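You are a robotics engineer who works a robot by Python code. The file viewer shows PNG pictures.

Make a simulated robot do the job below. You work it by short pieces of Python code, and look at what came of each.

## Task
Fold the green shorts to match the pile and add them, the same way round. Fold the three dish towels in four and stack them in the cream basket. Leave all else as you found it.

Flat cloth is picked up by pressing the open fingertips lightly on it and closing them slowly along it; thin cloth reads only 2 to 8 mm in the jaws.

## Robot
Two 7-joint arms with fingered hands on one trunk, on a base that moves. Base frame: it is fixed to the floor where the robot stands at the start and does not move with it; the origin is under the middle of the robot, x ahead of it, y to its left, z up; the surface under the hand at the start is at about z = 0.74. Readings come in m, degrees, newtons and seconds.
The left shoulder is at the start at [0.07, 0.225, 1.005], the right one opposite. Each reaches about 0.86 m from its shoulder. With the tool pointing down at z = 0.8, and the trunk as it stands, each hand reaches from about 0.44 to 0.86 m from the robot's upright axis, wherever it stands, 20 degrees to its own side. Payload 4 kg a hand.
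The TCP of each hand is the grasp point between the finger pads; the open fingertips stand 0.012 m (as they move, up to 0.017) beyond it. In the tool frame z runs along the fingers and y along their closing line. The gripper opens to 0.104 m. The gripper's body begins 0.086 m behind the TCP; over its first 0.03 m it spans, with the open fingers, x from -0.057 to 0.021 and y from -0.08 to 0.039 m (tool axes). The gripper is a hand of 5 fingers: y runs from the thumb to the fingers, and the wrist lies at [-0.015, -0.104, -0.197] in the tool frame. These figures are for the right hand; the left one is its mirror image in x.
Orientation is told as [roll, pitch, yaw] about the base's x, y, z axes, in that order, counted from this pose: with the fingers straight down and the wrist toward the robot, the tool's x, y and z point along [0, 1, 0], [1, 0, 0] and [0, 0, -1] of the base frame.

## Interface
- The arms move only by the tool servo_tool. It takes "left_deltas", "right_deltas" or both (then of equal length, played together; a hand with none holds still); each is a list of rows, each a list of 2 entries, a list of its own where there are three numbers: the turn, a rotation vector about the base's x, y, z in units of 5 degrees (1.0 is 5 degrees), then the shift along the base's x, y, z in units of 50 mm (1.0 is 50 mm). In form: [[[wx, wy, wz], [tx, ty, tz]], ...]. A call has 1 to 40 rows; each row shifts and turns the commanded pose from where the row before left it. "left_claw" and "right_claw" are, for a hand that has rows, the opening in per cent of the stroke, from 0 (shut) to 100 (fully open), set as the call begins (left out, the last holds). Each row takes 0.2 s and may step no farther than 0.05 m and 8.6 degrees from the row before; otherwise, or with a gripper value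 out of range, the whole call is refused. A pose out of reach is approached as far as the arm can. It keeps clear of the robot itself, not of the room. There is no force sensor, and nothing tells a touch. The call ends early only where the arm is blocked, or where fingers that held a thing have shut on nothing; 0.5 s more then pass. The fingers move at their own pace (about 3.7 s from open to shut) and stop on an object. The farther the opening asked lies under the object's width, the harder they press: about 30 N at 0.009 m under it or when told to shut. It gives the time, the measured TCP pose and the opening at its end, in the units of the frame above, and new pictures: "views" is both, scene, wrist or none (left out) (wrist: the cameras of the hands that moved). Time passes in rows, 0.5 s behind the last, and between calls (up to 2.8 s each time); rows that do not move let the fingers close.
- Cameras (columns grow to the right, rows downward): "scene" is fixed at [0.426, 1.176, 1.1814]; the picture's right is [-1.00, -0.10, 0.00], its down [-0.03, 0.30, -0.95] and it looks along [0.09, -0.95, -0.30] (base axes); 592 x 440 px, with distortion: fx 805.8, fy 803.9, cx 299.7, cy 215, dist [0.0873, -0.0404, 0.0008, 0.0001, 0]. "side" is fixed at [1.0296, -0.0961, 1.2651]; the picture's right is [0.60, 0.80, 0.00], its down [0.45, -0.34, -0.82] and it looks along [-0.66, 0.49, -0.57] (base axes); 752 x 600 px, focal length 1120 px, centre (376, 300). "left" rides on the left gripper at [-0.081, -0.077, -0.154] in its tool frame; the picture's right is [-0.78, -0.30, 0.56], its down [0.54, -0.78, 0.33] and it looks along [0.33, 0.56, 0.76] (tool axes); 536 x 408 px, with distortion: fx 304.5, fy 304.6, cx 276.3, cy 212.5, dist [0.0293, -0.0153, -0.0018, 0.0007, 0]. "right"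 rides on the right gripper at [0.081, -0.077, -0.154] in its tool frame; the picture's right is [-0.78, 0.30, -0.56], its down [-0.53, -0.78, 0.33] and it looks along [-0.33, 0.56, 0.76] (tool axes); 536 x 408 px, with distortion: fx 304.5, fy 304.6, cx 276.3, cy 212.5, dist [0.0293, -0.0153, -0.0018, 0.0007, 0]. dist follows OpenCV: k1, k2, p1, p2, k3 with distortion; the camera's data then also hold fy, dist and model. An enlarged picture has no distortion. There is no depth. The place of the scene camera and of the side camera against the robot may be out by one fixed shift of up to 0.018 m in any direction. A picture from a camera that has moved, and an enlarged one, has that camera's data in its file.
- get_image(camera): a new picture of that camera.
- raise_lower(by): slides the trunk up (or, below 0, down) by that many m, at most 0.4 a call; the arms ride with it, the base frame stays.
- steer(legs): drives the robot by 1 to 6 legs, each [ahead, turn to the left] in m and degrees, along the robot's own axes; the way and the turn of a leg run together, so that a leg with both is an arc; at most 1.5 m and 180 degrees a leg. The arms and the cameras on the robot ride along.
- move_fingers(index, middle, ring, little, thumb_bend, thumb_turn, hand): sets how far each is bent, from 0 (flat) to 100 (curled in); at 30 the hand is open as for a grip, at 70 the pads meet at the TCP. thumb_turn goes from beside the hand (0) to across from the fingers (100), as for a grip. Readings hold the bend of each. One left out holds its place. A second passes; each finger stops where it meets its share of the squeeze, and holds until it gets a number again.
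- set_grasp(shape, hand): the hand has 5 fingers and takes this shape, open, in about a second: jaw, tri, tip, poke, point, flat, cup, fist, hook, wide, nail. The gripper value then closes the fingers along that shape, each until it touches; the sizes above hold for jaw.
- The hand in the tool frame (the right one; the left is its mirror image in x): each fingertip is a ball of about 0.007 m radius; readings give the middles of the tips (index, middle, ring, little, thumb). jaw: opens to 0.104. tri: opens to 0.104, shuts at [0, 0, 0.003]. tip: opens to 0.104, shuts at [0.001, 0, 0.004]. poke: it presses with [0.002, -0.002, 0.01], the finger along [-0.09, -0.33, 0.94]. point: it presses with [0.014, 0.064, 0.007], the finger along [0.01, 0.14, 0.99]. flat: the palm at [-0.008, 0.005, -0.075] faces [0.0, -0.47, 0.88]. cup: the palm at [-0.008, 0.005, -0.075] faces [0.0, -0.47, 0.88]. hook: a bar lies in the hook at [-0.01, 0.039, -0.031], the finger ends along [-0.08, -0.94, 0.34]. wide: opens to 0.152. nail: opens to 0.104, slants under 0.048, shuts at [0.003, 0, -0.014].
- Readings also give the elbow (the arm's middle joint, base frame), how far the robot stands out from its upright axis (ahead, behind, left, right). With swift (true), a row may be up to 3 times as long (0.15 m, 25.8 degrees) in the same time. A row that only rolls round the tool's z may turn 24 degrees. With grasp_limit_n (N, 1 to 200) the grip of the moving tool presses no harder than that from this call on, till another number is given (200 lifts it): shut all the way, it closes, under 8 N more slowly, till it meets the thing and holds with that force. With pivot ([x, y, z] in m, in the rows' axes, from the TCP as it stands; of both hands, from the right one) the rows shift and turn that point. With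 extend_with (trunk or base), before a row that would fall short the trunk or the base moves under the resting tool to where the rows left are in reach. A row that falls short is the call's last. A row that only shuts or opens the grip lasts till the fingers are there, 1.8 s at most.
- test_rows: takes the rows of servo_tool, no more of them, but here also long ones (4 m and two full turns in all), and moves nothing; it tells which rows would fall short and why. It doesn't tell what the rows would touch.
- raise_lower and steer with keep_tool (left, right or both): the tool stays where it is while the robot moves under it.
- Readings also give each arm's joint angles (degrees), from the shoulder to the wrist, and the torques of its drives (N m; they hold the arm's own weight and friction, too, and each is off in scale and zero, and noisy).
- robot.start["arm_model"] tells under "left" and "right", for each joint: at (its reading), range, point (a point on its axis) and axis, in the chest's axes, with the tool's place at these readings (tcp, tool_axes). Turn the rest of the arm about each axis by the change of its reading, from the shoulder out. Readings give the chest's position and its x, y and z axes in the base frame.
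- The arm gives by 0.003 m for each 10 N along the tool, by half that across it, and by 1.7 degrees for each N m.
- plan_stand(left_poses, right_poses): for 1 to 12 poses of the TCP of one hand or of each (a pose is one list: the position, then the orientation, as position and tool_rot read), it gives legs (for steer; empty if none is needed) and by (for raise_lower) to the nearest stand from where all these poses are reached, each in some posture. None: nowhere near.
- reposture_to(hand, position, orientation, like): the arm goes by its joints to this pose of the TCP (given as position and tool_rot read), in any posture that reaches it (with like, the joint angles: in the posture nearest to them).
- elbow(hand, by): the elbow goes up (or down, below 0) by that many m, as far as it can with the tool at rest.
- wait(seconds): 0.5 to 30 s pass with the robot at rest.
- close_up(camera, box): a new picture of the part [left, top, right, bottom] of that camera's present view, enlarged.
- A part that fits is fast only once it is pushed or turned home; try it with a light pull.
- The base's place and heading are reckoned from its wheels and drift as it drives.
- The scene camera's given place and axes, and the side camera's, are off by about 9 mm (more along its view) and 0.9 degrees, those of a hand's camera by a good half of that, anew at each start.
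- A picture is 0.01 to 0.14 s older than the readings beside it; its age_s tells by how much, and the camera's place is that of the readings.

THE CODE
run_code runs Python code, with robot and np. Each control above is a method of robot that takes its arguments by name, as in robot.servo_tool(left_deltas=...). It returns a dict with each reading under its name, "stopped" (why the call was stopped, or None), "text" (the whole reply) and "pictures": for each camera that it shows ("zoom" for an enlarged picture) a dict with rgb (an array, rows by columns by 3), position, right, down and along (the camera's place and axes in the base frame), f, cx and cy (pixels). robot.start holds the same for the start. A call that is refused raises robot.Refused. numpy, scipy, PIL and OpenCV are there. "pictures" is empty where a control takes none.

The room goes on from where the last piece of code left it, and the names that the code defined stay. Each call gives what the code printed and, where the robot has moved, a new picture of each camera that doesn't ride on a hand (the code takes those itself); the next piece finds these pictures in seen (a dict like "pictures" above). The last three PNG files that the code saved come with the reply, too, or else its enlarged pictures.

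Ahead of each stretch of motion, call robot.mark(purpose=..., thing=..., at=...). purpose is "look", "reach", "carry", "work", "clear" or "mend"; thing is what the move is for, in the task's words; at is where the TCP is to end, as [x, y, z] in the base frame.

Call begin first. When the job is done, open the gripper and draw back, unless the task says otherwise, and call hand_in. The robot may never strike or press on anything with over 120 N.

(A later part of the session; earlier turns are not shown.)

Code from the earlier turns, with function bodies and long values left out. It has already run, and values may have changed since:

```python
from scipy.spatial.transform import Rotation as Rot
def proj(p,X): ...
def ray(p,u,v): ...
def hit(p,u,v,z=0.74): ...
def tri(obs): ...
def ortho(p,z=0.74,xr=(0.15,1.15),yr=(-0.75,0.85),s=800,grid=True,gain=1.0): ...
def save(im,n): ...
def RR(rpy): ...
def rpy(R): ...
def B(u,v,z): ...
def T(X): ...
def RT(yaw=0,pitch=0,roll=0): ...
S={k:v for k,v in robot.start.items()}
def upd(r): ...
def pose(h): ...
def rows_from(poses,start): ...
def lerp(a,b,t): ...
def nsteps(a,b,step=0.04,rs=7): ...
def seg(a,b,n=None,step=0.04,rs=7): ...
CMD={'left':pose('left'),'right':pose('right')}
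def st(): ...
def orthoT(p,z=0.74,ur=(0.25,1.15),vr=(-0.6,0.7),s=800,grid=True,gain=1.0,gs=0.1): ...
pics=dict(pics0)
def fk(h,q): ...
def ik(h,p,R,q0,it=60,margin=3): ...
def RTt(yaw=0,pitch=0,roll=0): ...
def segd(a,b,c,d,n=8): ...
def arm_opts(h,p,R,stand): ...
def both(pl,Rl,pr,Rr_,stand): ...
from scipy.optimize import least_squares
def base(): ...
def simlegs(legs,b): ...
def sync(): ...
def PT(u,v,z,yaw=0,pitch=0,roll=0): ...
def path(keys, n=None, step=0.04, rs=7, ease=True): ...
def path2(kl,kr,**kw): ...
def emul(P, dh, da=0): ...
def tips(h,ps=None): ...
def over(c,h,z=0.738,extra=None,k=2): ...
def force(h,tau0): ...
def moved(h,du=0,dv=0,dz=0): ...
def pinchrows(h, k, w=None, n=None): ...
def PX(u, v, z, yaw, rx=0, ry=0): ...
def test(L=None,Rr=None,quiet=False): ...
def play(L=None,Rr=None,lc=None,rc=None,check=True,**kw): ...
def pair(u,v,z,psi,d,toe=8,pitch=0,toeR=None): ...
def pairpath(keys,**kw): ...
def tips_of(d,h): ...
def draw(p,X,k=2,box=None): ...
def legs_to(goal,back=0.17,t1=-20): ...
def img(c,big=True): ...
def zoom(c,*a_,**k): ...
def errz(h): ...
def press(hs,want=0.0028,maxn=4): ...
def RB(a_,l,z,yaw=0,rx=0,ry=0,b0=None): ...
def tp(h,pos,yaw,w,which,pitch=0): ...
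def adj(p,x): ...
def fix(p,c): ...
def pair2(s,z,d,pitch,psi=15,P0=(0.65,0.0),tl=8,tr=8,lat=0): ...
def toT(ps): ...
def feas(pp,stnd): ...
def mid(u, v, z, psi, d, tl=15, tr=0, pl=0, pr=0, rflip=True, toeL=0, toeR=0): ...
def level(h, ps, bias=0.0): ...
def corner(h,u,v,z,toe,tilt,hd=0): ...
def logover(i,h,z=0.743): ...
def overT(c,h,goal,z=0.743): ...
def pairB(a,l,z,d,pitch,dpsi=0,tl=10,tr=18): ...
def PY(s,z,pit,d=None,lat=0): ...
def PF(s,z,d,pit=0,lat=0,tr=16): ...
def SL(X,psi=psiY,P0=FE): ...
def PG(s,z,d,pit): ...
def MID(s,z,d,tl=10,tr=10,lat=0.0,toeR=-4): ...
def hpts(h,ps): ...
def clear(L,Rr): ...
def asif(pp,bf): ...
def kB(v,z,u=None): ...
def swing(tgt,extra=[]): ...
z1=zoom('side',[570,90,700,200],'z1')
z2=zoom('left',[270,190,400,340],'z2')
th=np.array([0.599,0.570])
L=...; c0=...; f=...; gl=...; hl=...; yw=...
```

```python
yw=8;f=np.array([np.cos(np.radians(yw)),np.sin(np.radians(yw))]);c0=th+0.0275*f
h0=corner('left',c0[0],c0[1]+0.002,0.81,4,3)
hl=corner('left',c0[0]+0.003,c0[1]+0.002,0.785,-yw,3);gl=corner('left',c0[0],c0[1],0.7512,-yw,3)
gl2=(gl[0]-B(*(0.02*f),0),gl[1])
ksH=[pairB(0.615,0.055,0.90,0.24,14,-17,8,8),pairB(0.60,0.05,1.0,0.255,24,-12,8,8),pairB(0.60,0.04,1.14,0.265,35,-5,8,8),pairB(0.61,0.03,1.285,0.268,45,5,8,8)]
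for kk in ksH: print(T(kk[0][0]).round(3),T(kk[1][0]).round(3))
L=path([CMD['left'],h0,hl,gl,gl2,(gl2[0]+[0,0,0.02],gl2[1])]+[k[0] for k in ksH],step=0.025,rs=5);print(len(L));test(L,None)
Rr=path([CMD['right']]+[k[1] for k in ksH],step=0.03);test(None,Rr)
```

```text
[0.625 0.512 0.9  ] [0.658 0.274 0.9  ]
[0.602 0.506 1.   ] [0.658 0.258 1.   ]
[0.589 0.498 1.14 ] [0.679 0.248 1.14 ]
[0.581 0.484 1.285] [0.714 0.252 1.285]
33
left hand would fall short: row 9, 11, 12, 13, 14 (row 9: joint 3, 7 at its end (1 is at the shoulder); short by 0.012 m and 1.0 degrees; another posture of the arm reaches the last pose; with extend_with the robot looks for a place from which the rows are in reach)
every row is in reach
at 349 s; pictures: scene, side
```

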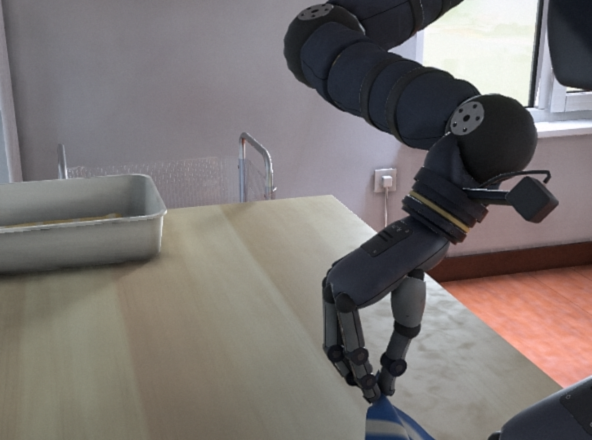

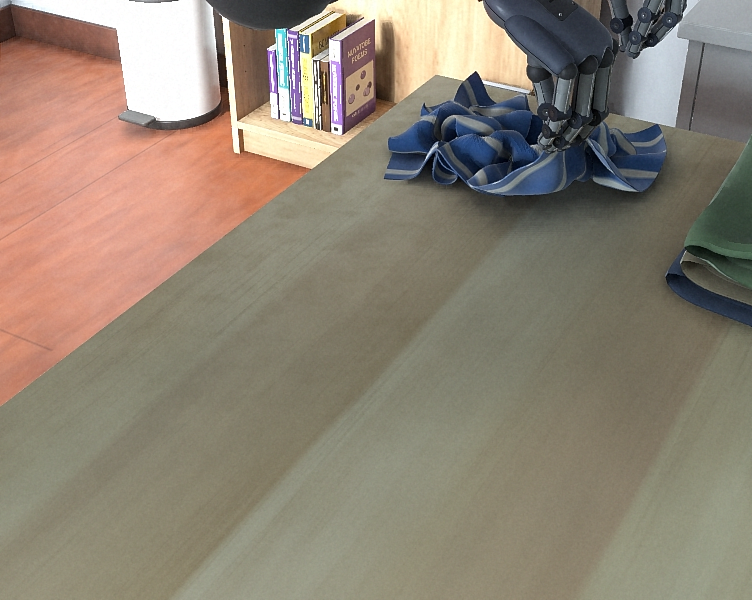

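```python
AM=robot.start['arm_model']
def fk(h,q):
    m=AM[h];p=np.array(m['tcp'],float);R=np.array(m['tool_axes'],float).T
    for i in range(6,-1,-1):
        Q=Rot.from_rotvec(np.array(m['axis'][i])*np.radians(q[i]-m['at'][i])).as_matrix();c=np.array(m['point'][i])
        p=Q@(p-c)+c;R=Q@R
    C=np.array(S['chest axes'],float).T
    return np.array(S['chest position'])+C@p,C@R
q0=np.array(S['left_joint angles']);p,R=fk('left',q0);print((p-pose('left')[0]).round(4),np.degrees(Rot.from_matrix(R@pose('left')[1].T).magnitude()))
def ik(h,ps,q):
    def f(x):
        p,R=fk(h,x);return np.r_[(p-ps[0])*1000,np.degrees(Rot.from_matrix(R@ps[1].T).as_rotvec())*3,(x-q)*0.02]
    return least_squares(f,np.array(q,float)).x
yw=14;f=np.array([np.cos(np.radians(yw)),np.sin(np.radians(yw))]);c0=th+0.0275*f
hp=corner('left',c0[0],c0[1]+0.01,0.84,-yw,3)
for like in ([80,35,-115,70,85,-20,15],[90,35,-130,72,90,-10,25],[70,35,-100,70,80,-30,10]):
    q1=ik('left',hp,like);print(q1.round())
    P=[fk('left',q0+(q1-q0)*t) for t in np.linspace(0,1,11)]
    print([tuple(T(p[0]).round(2).tolist()) for p in P[::2]],min(clear(P,[CMD['right']]*11)))
```

```text
[-0.0003  0.0001  0.0001] 0.07287716978140689
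[  84.   38. -115.   70.   73.  -28.   39.]
[(0.6, 0.57, 0.85), (0.64, 0.55, 0.87), (0.67, 0.57, 0.89), (0.68, 0.59, 0.88), (0.66, 0.6, 0.86), (0.63, 0.59, 0.84)] 0.071
[  93.   33. -132.   70.   81.  -19.   44.]
[(0.6, 0.57, 0.85), (0.63, 0.56, 0.87), (0.65, 0.57, 0.88), (0.66, 0.58, 0.88), (0.65, 0.6, 0.86), (0.63, 0.59, 0.84)] 0.076
[ 75.  40. -97.  70.  67. -36.  34.]
[(0.6, 0.57, 0.85), (0.65, 0.54, 0.88), (0.68, 0.56, 0.89), (0.69, 0.59, 0.89), (0.66, 0.6, 0.87), (0.63, 0.59, 0.84)] 0.063
at 349 s; pictures: none, as the robot has not moved
```

```python
robot.mark(purpose="mend",thing="blue dish towel",at=[float(x) for x in B(c0[0],c0[1],0.7512)])
r=upd(robot.reposture_to(hand='left',position=[float(x) for x in hp[0]],orientation=[float(x) for x in rpy(hp[1])],like=[84,38,-115,70,73,-28,39]));print(r['stopped'])
CMD['left']=hp;st()
hl=corner('left',c0[0]+0.003,c0[1]+0.003,0.79,-yw,3)
L=seg(CMD['left'],hl,n=8);play(L,None,lc=40)
img('left');gl=level('left',corner('left',c0[0],c0[1],0.7512,-yw,3));overT('left','left',gl,0.744)
z1=zoom('side',[570,70,720,200],'z1');img('right')
```

```text
None
left T [0.626  0.5865 0.8398] rpy [-3.   0.  14.3] w 0.0 err [ 0.3 -0.2 -0.2] q [82.0, 38.5, -109.9, 70.4, 70.8, -30.6, 38.4] elb [0.24 0.6  1.17]
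right T [0.6146 0.3452 0.8496] rpy [ 3.1  0.3 -2.1] w 0.0 err [-0.4  0.2 -0.4] q [68.3, 7.1, -91.4, 81.8, 32.9, -89.7, 106.3] elb [0.55 0.02 1.09]
t 352.0 chest [0.105 0.085 1.213]
left T [0.6291 0.5794 0.7901] rpy [-3.  -0.1 14.3] w 0.0405 err [ 0.5 -0.2  0.1] q [76.0, 34.8, -109.3, 64.2, 68.0, -26.4, 39.5] elb [0.25 0.59 1.14]
right T [0.6146 0.3453 0.8497] rpy [ 3.1  0.3 -2.1] w 0.0 err [-0.4  0.3 -0.3] q [68.3, 7.1, -91.4, 81.8, 32.9, -89.7, 106.3] elb [0.55 0.02 1.09]
t 353.9 chest [0.105 0.085 1.213]
at 354 s; pictures: scene, side, left_o.png, z1.png, right.png
```

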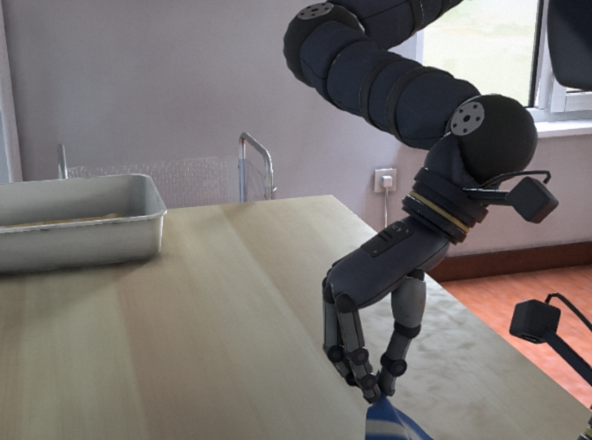

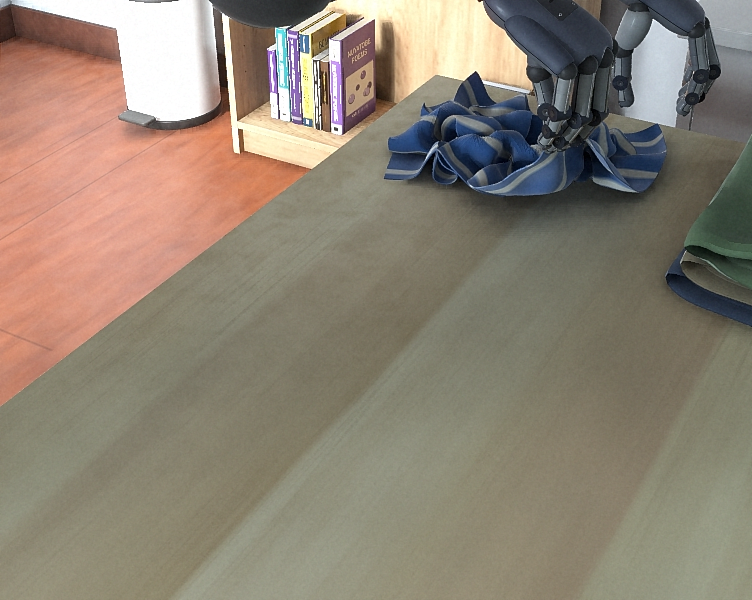

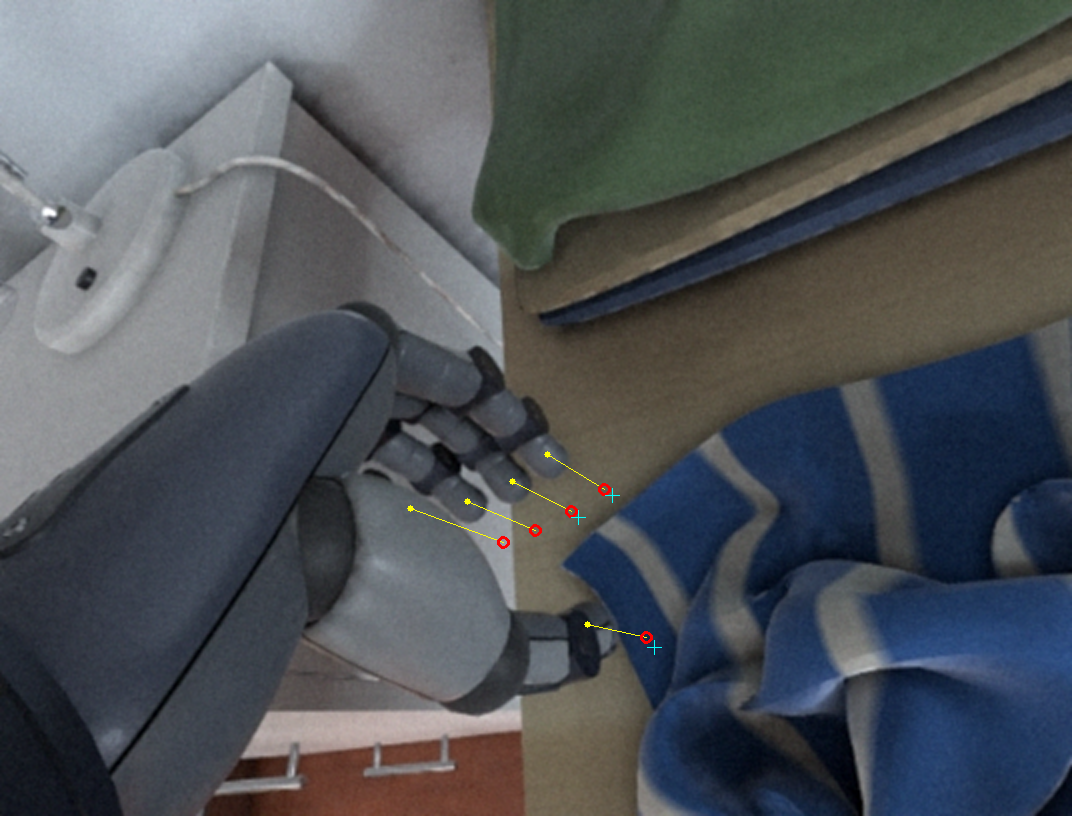

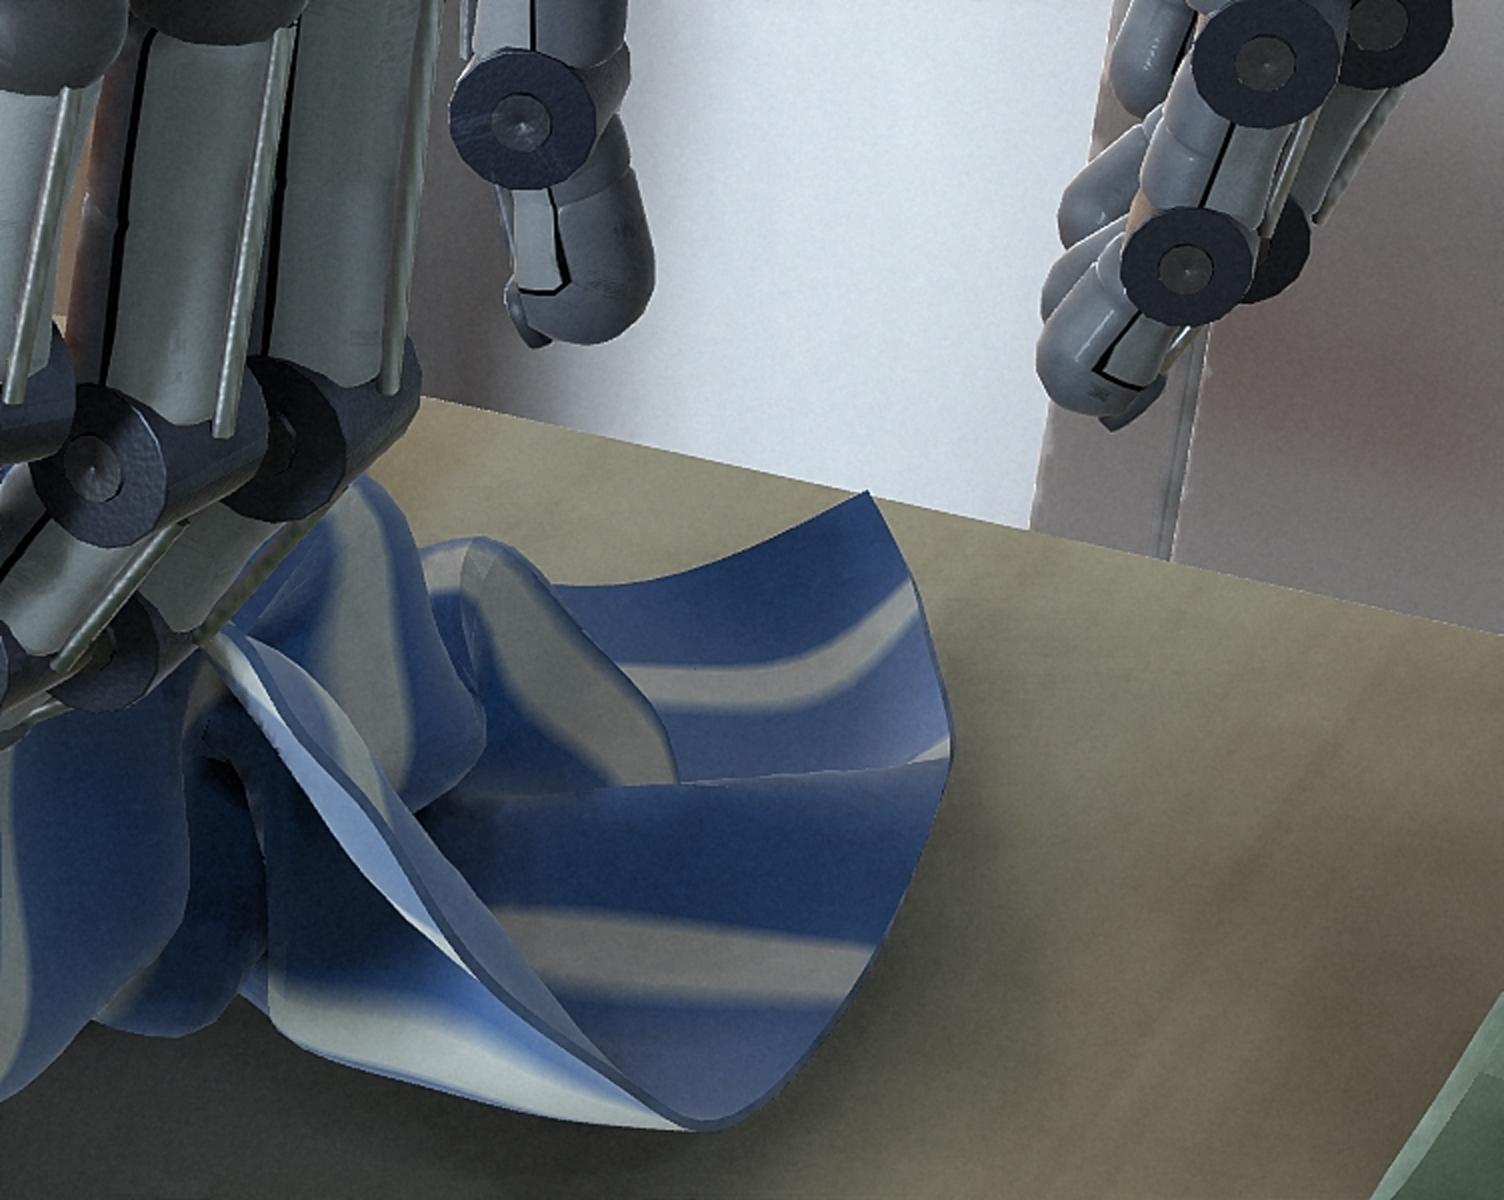

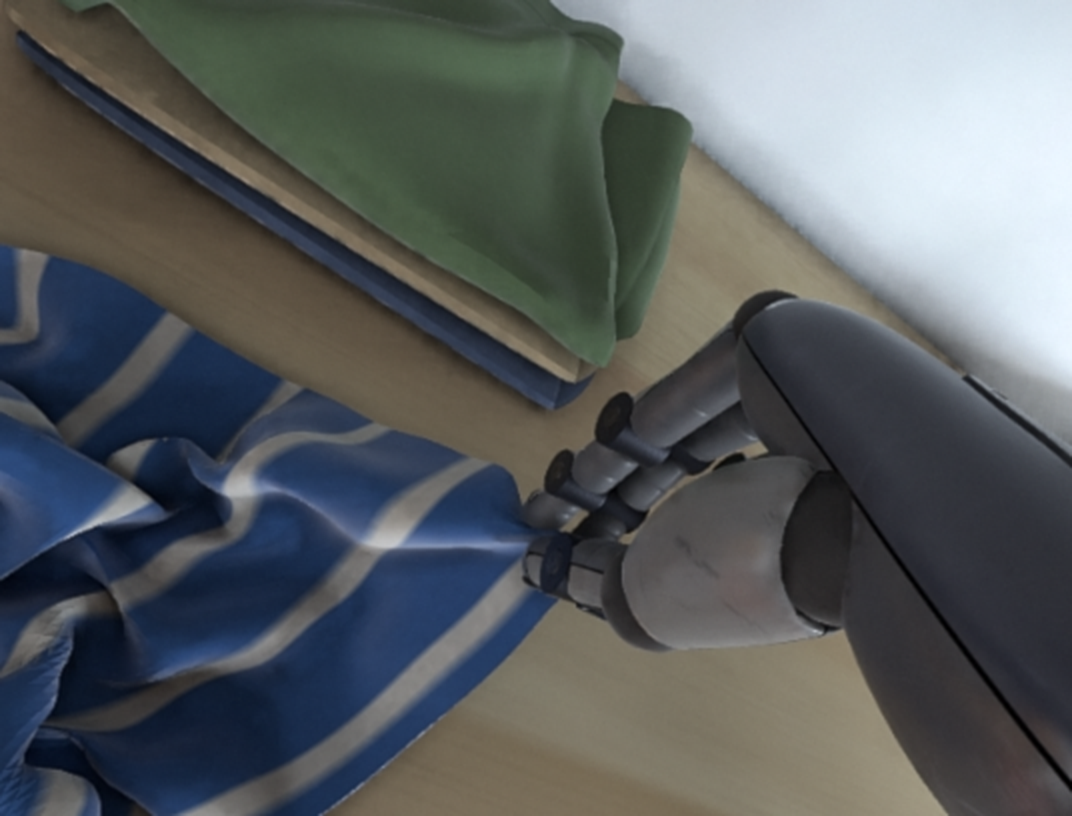

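```python
gl=level('left',corner('left',c0[0]+0.001,c0[1]-0.001,0.752,-yw,3))
L=path([CMD['left'],(gl[0]+B(0.003,0.002,0.015),gl[1]),gl],step=0.012);play(L,None);press(['left'],want=0.0022)
z1=zoom('side',[570,70,720,200],'z1')
play(pinchrows('left',0.8),None,lc=0,check=False)
img('left');z2=zoom('side',[570,70,720,200],'z2');
```

```text
left T [0.6271 0.5759 0.7549] rpy [-3. -1. 14.] w 0.0405 err [0.5 0.3 2.9] q [72.5, 32.3, -110.9, 59.9, 65.3, -21.6, 42.0] elb [0.26 0.58 1.12]
right T [0.6141 0.3449 0.8501] rpy [ 3.1  0.3 -2.1] w 0.0 err [-0.9 -0.1  0.1] q [68.3, 7.1, -91.4, 81.8, 32.8, -89.7, 106.4] elb [0.55 0.02 1.09]
t 355.1 chest [0.105 0.085 1.213]
left T [0.6143 0.5712 0.7552] rpy [-3.2 -1.5 13.9] w 0.0 err [ 1.8 -0.9  3.2] q [71.7, 35.2, -109.4, 64.8, 58.0, -22.3, 47.8] elb [0.24 0.59 1.12]
right T [0.6143 0.3448 0.85  ] rpy [ 3.2  0.3 -2.1] w 0.0 err [-0.7 -0.2  0. ] q [68.3, 7.1, -91.4, 81.8, 32.8, -89.7, 106.4] elb [0.55 0.02 1.09]
t 357.2 chest [0.105 0.084 1.213]
at 358 s; pictures: scene, side, z1.png, left.png, z2.png
```

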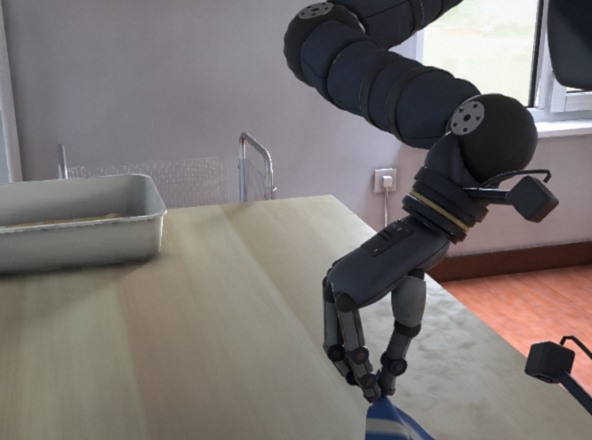

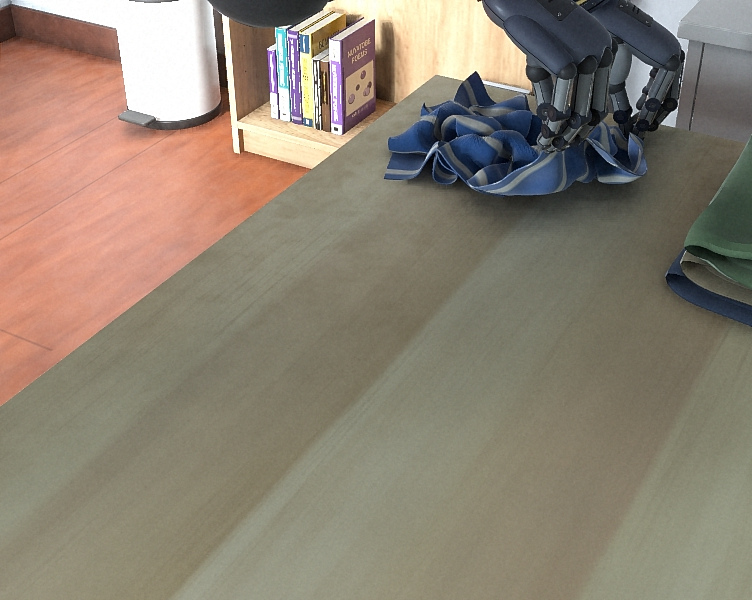

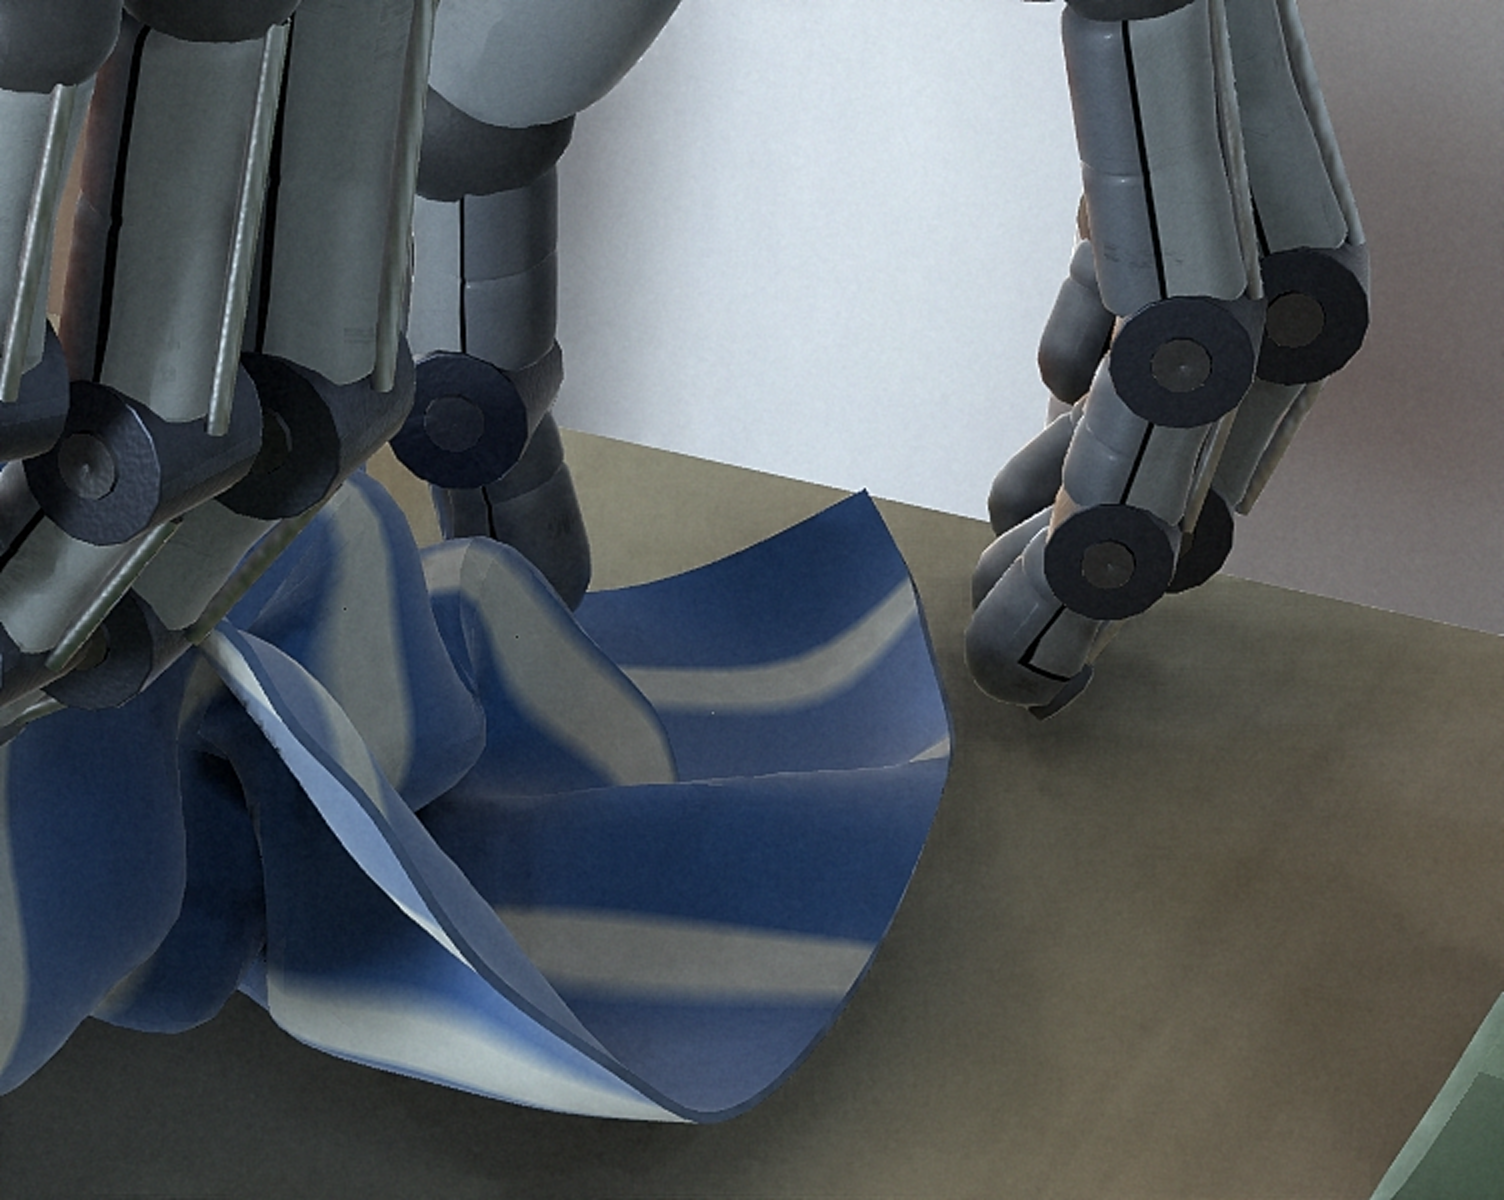

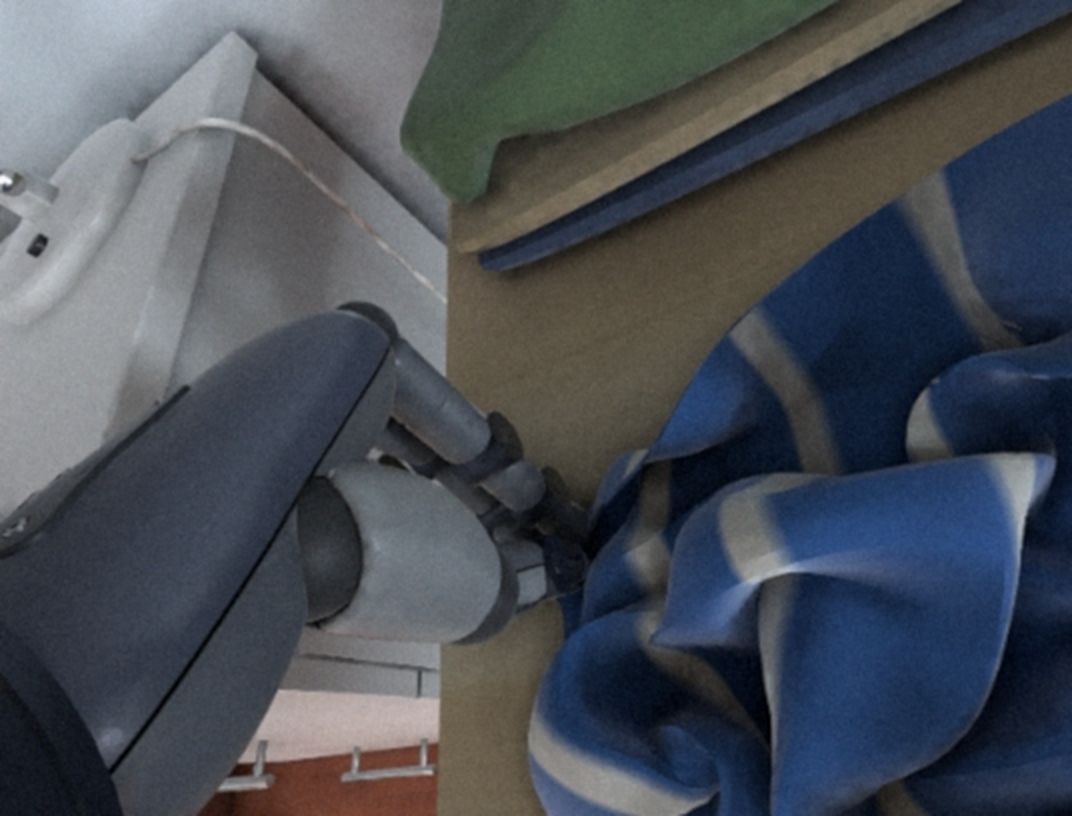

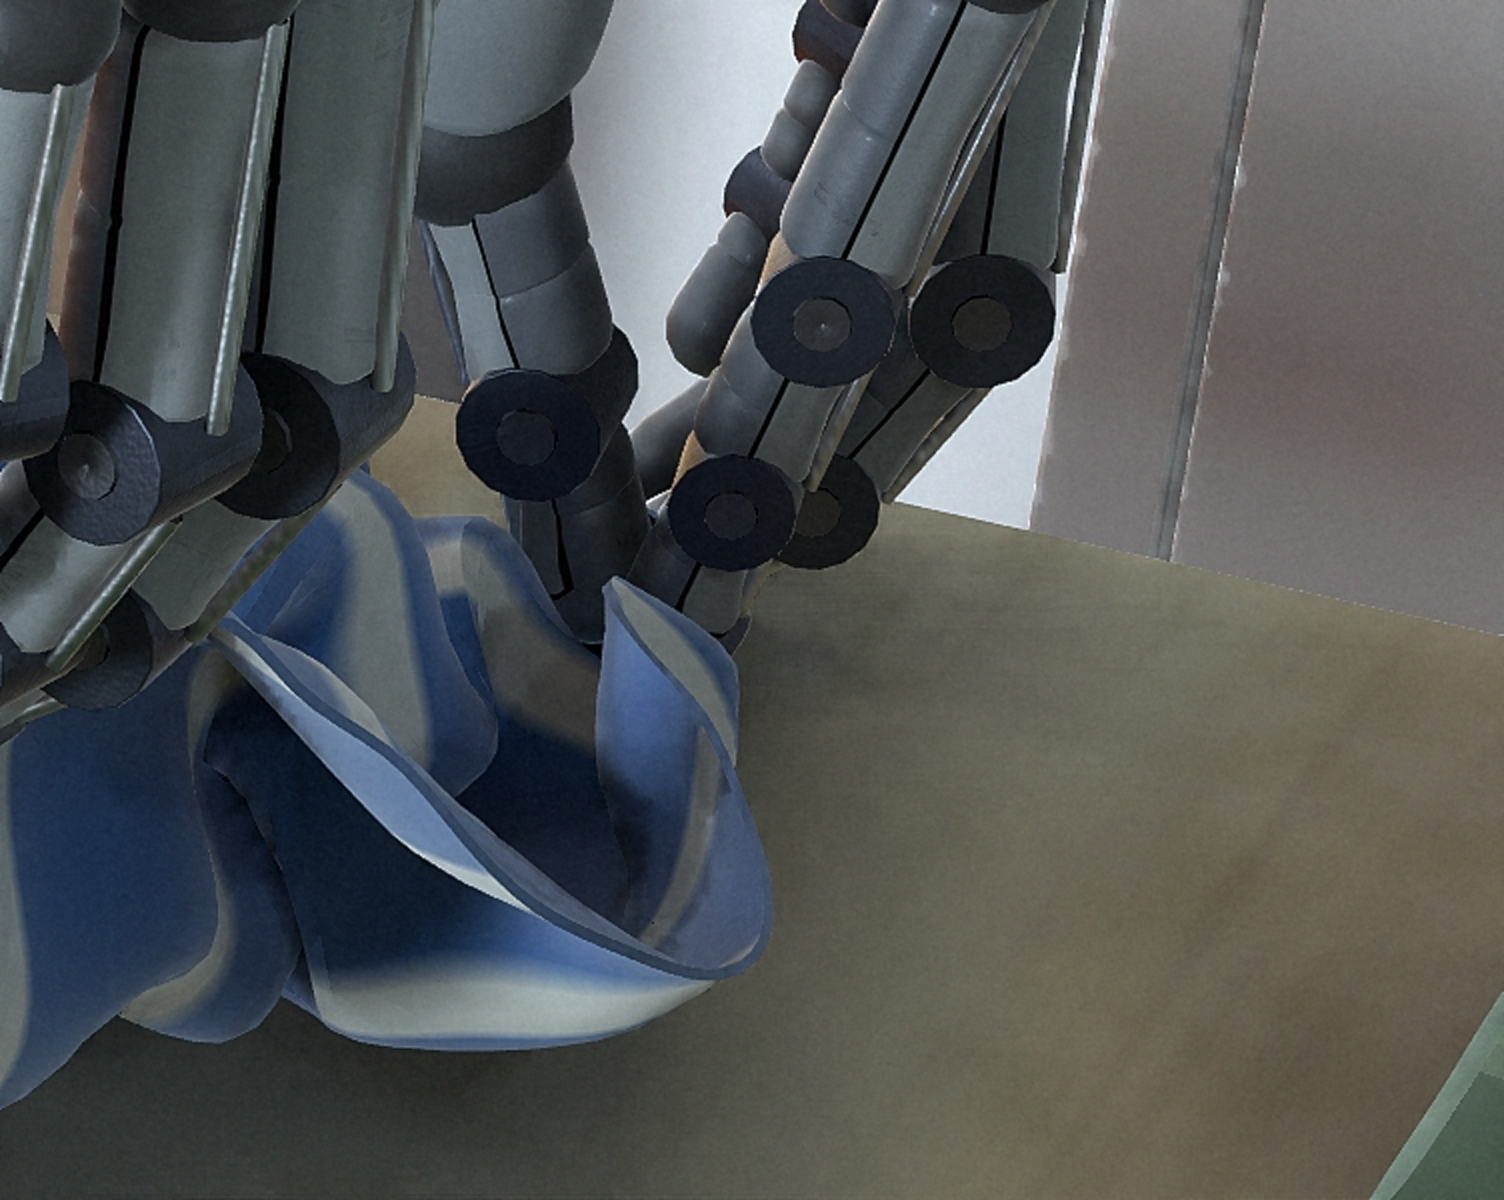

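```python
robot.mark(purpose="carry",thing="blue dish towel",at=[float(x) for x in B(0.61,0.57,0.85)])
L=path([CMD['left'],moved('left',0.001,0,0.02),corner('left',0.61,0.568,0.85,0,2)],step=0.013);play(L,None)
img('left');z2=zoom('side',[500,0,720,200],'z2');
```

```text
left T [0.6098 0.5687 0.8509] rpy [-2.1  0.  -0.1] w 0.0 err [-0.2  0.7  0.9] q [83.0, 41.5, -109.4, 73.8, 85.0, -28.7, 13.6] elb [0.22 0.61 1.18]
right T [0.6143 0.3454 0.8499] rpy [ 3.1  0.3 -2.1] w 0.0 err [-0.7  0.4 -0.1] q [68.2, 7.0, -91.5, 81.7, 32.8, -89.6, 106.4] elb [0.55 0.02 1.09]
t 360.2 chest [0.105 0.085 1.214]
at 361 s; pictures: scene, side, left.png, z2.png
```

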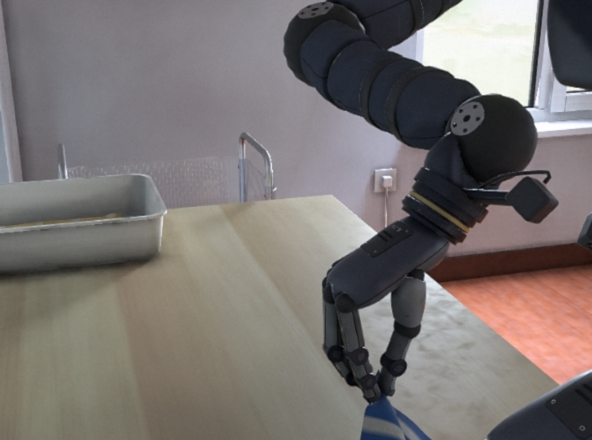

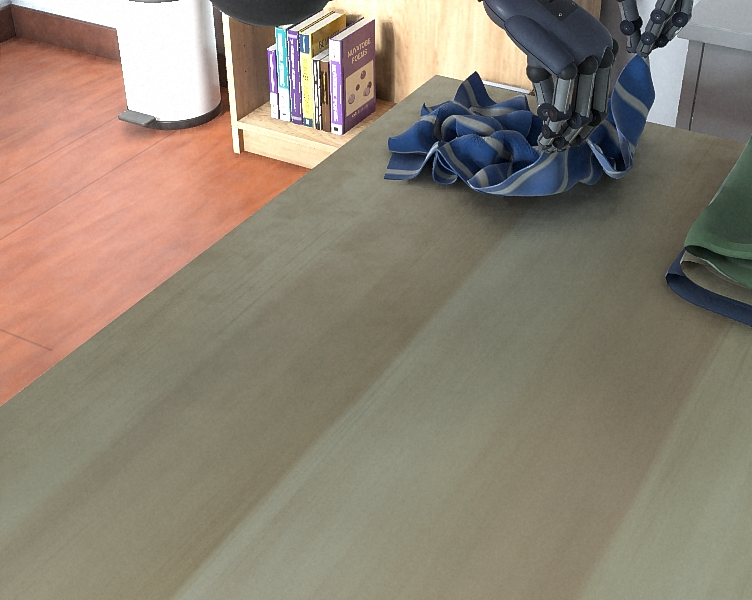

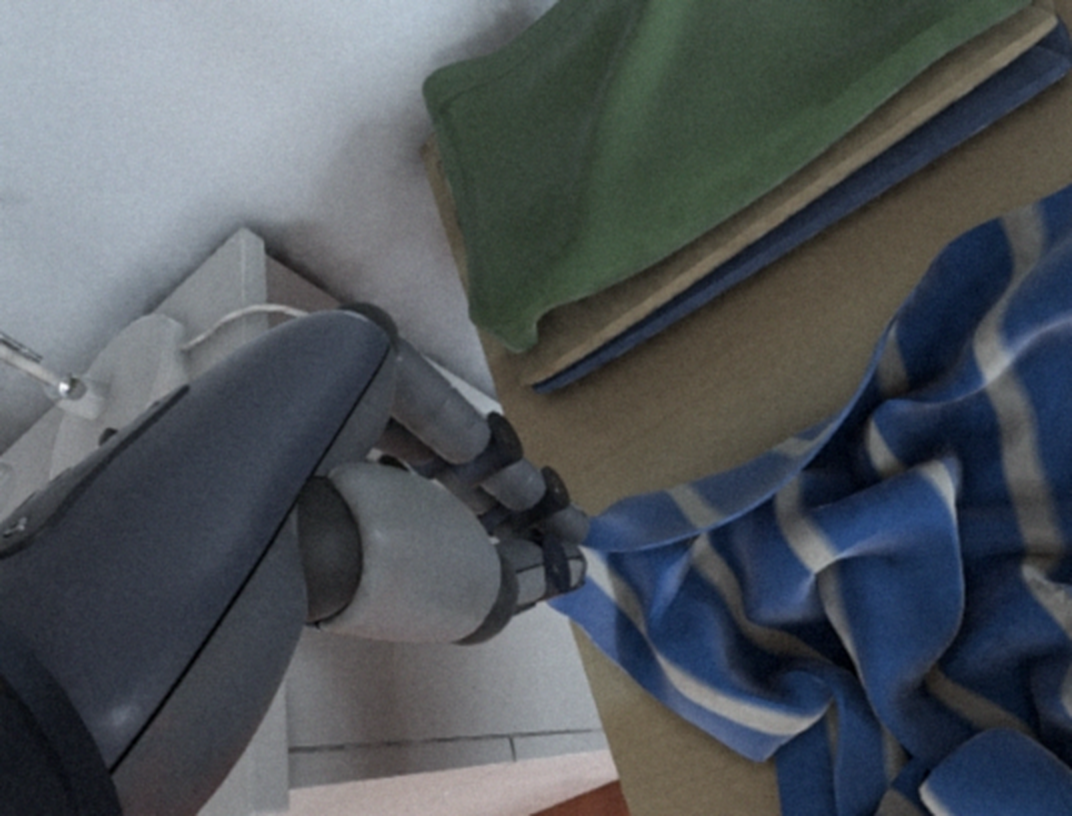

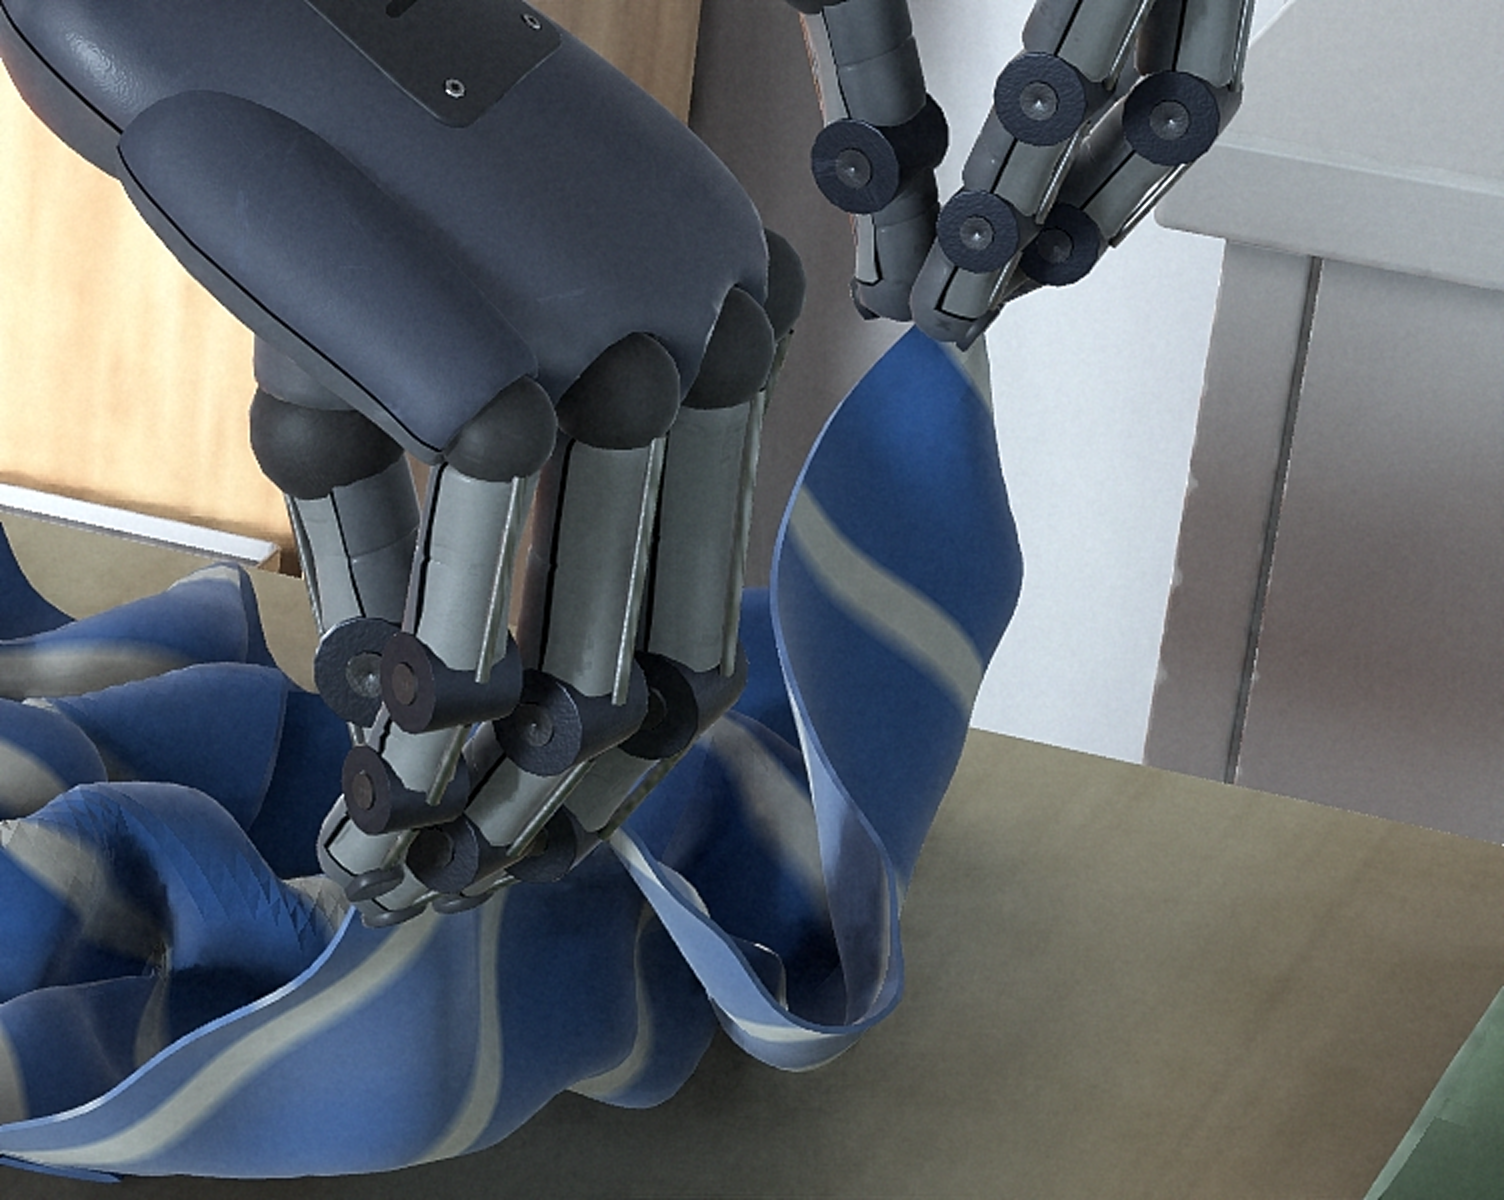

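```python
ksH=[pairB(0.60,0.08,0.93,0.24,12,-20,6,6),pairB(0.585,0.06,1.02,0.255,24,-14,8,8),pairB(0.58,0.045,1.15,0.265,35,-7,8,8),pairB(0.59,0.03,1.285,0.268,45,0,8,8)]
for kk in ksH: print(T(kk[0][0]).round(3),T(kk[1][0]).round(3))
L,Rr=pairpath(ksH,step=0.027);print(len(L),min(clear(L,Rr)))
robot.mark(purpose="carry",thing="blue dish towel",at=[float(x) for x in ksH[-1][0][0]])
play(L,Rr)
img('left',big=False);img('right',big=False);save(np.hstack([pics['left']['rgb'],pics['right']['rgb']]),'lr')
img('scene');img('side');
```

```text
[0.607 0.529 0.93 ] [0.627 0.29  0.93 ]
[0.588 0.51  1.02 ] [0.636 0.26  1.02 ]
[0.573 0.495 1.15 ] [0.654 0.243 1.15 ]
[0.573 0.481 1.285] [0.685 0.238 1.285]
20 0.075
left T [0.573  0.482  1.2852] rpy [  8.  -44.3  13.5] w 0.0 err [0.  0.6 0.2] q [108.0, 53.3, -82.6, 123.1, 34.7, -70.7, 68.3] elb [0.15 0.63 1.28]
right T [0.6841 0.2379 1.2845] rpy [ -7.6 -44.2  36. ] w 0.0 err [-1.2 -0.2 -0.5] q [107.2, 42.0, -81.9, 120.8, 32.2, -78.3, 72.5] elb [ 0.57 -0.18  1.29]
t 366.4 chest [0.105 0.085 1.214]
at 368 s; pictures: scene, side, lr.png, scene.png, side.png
```

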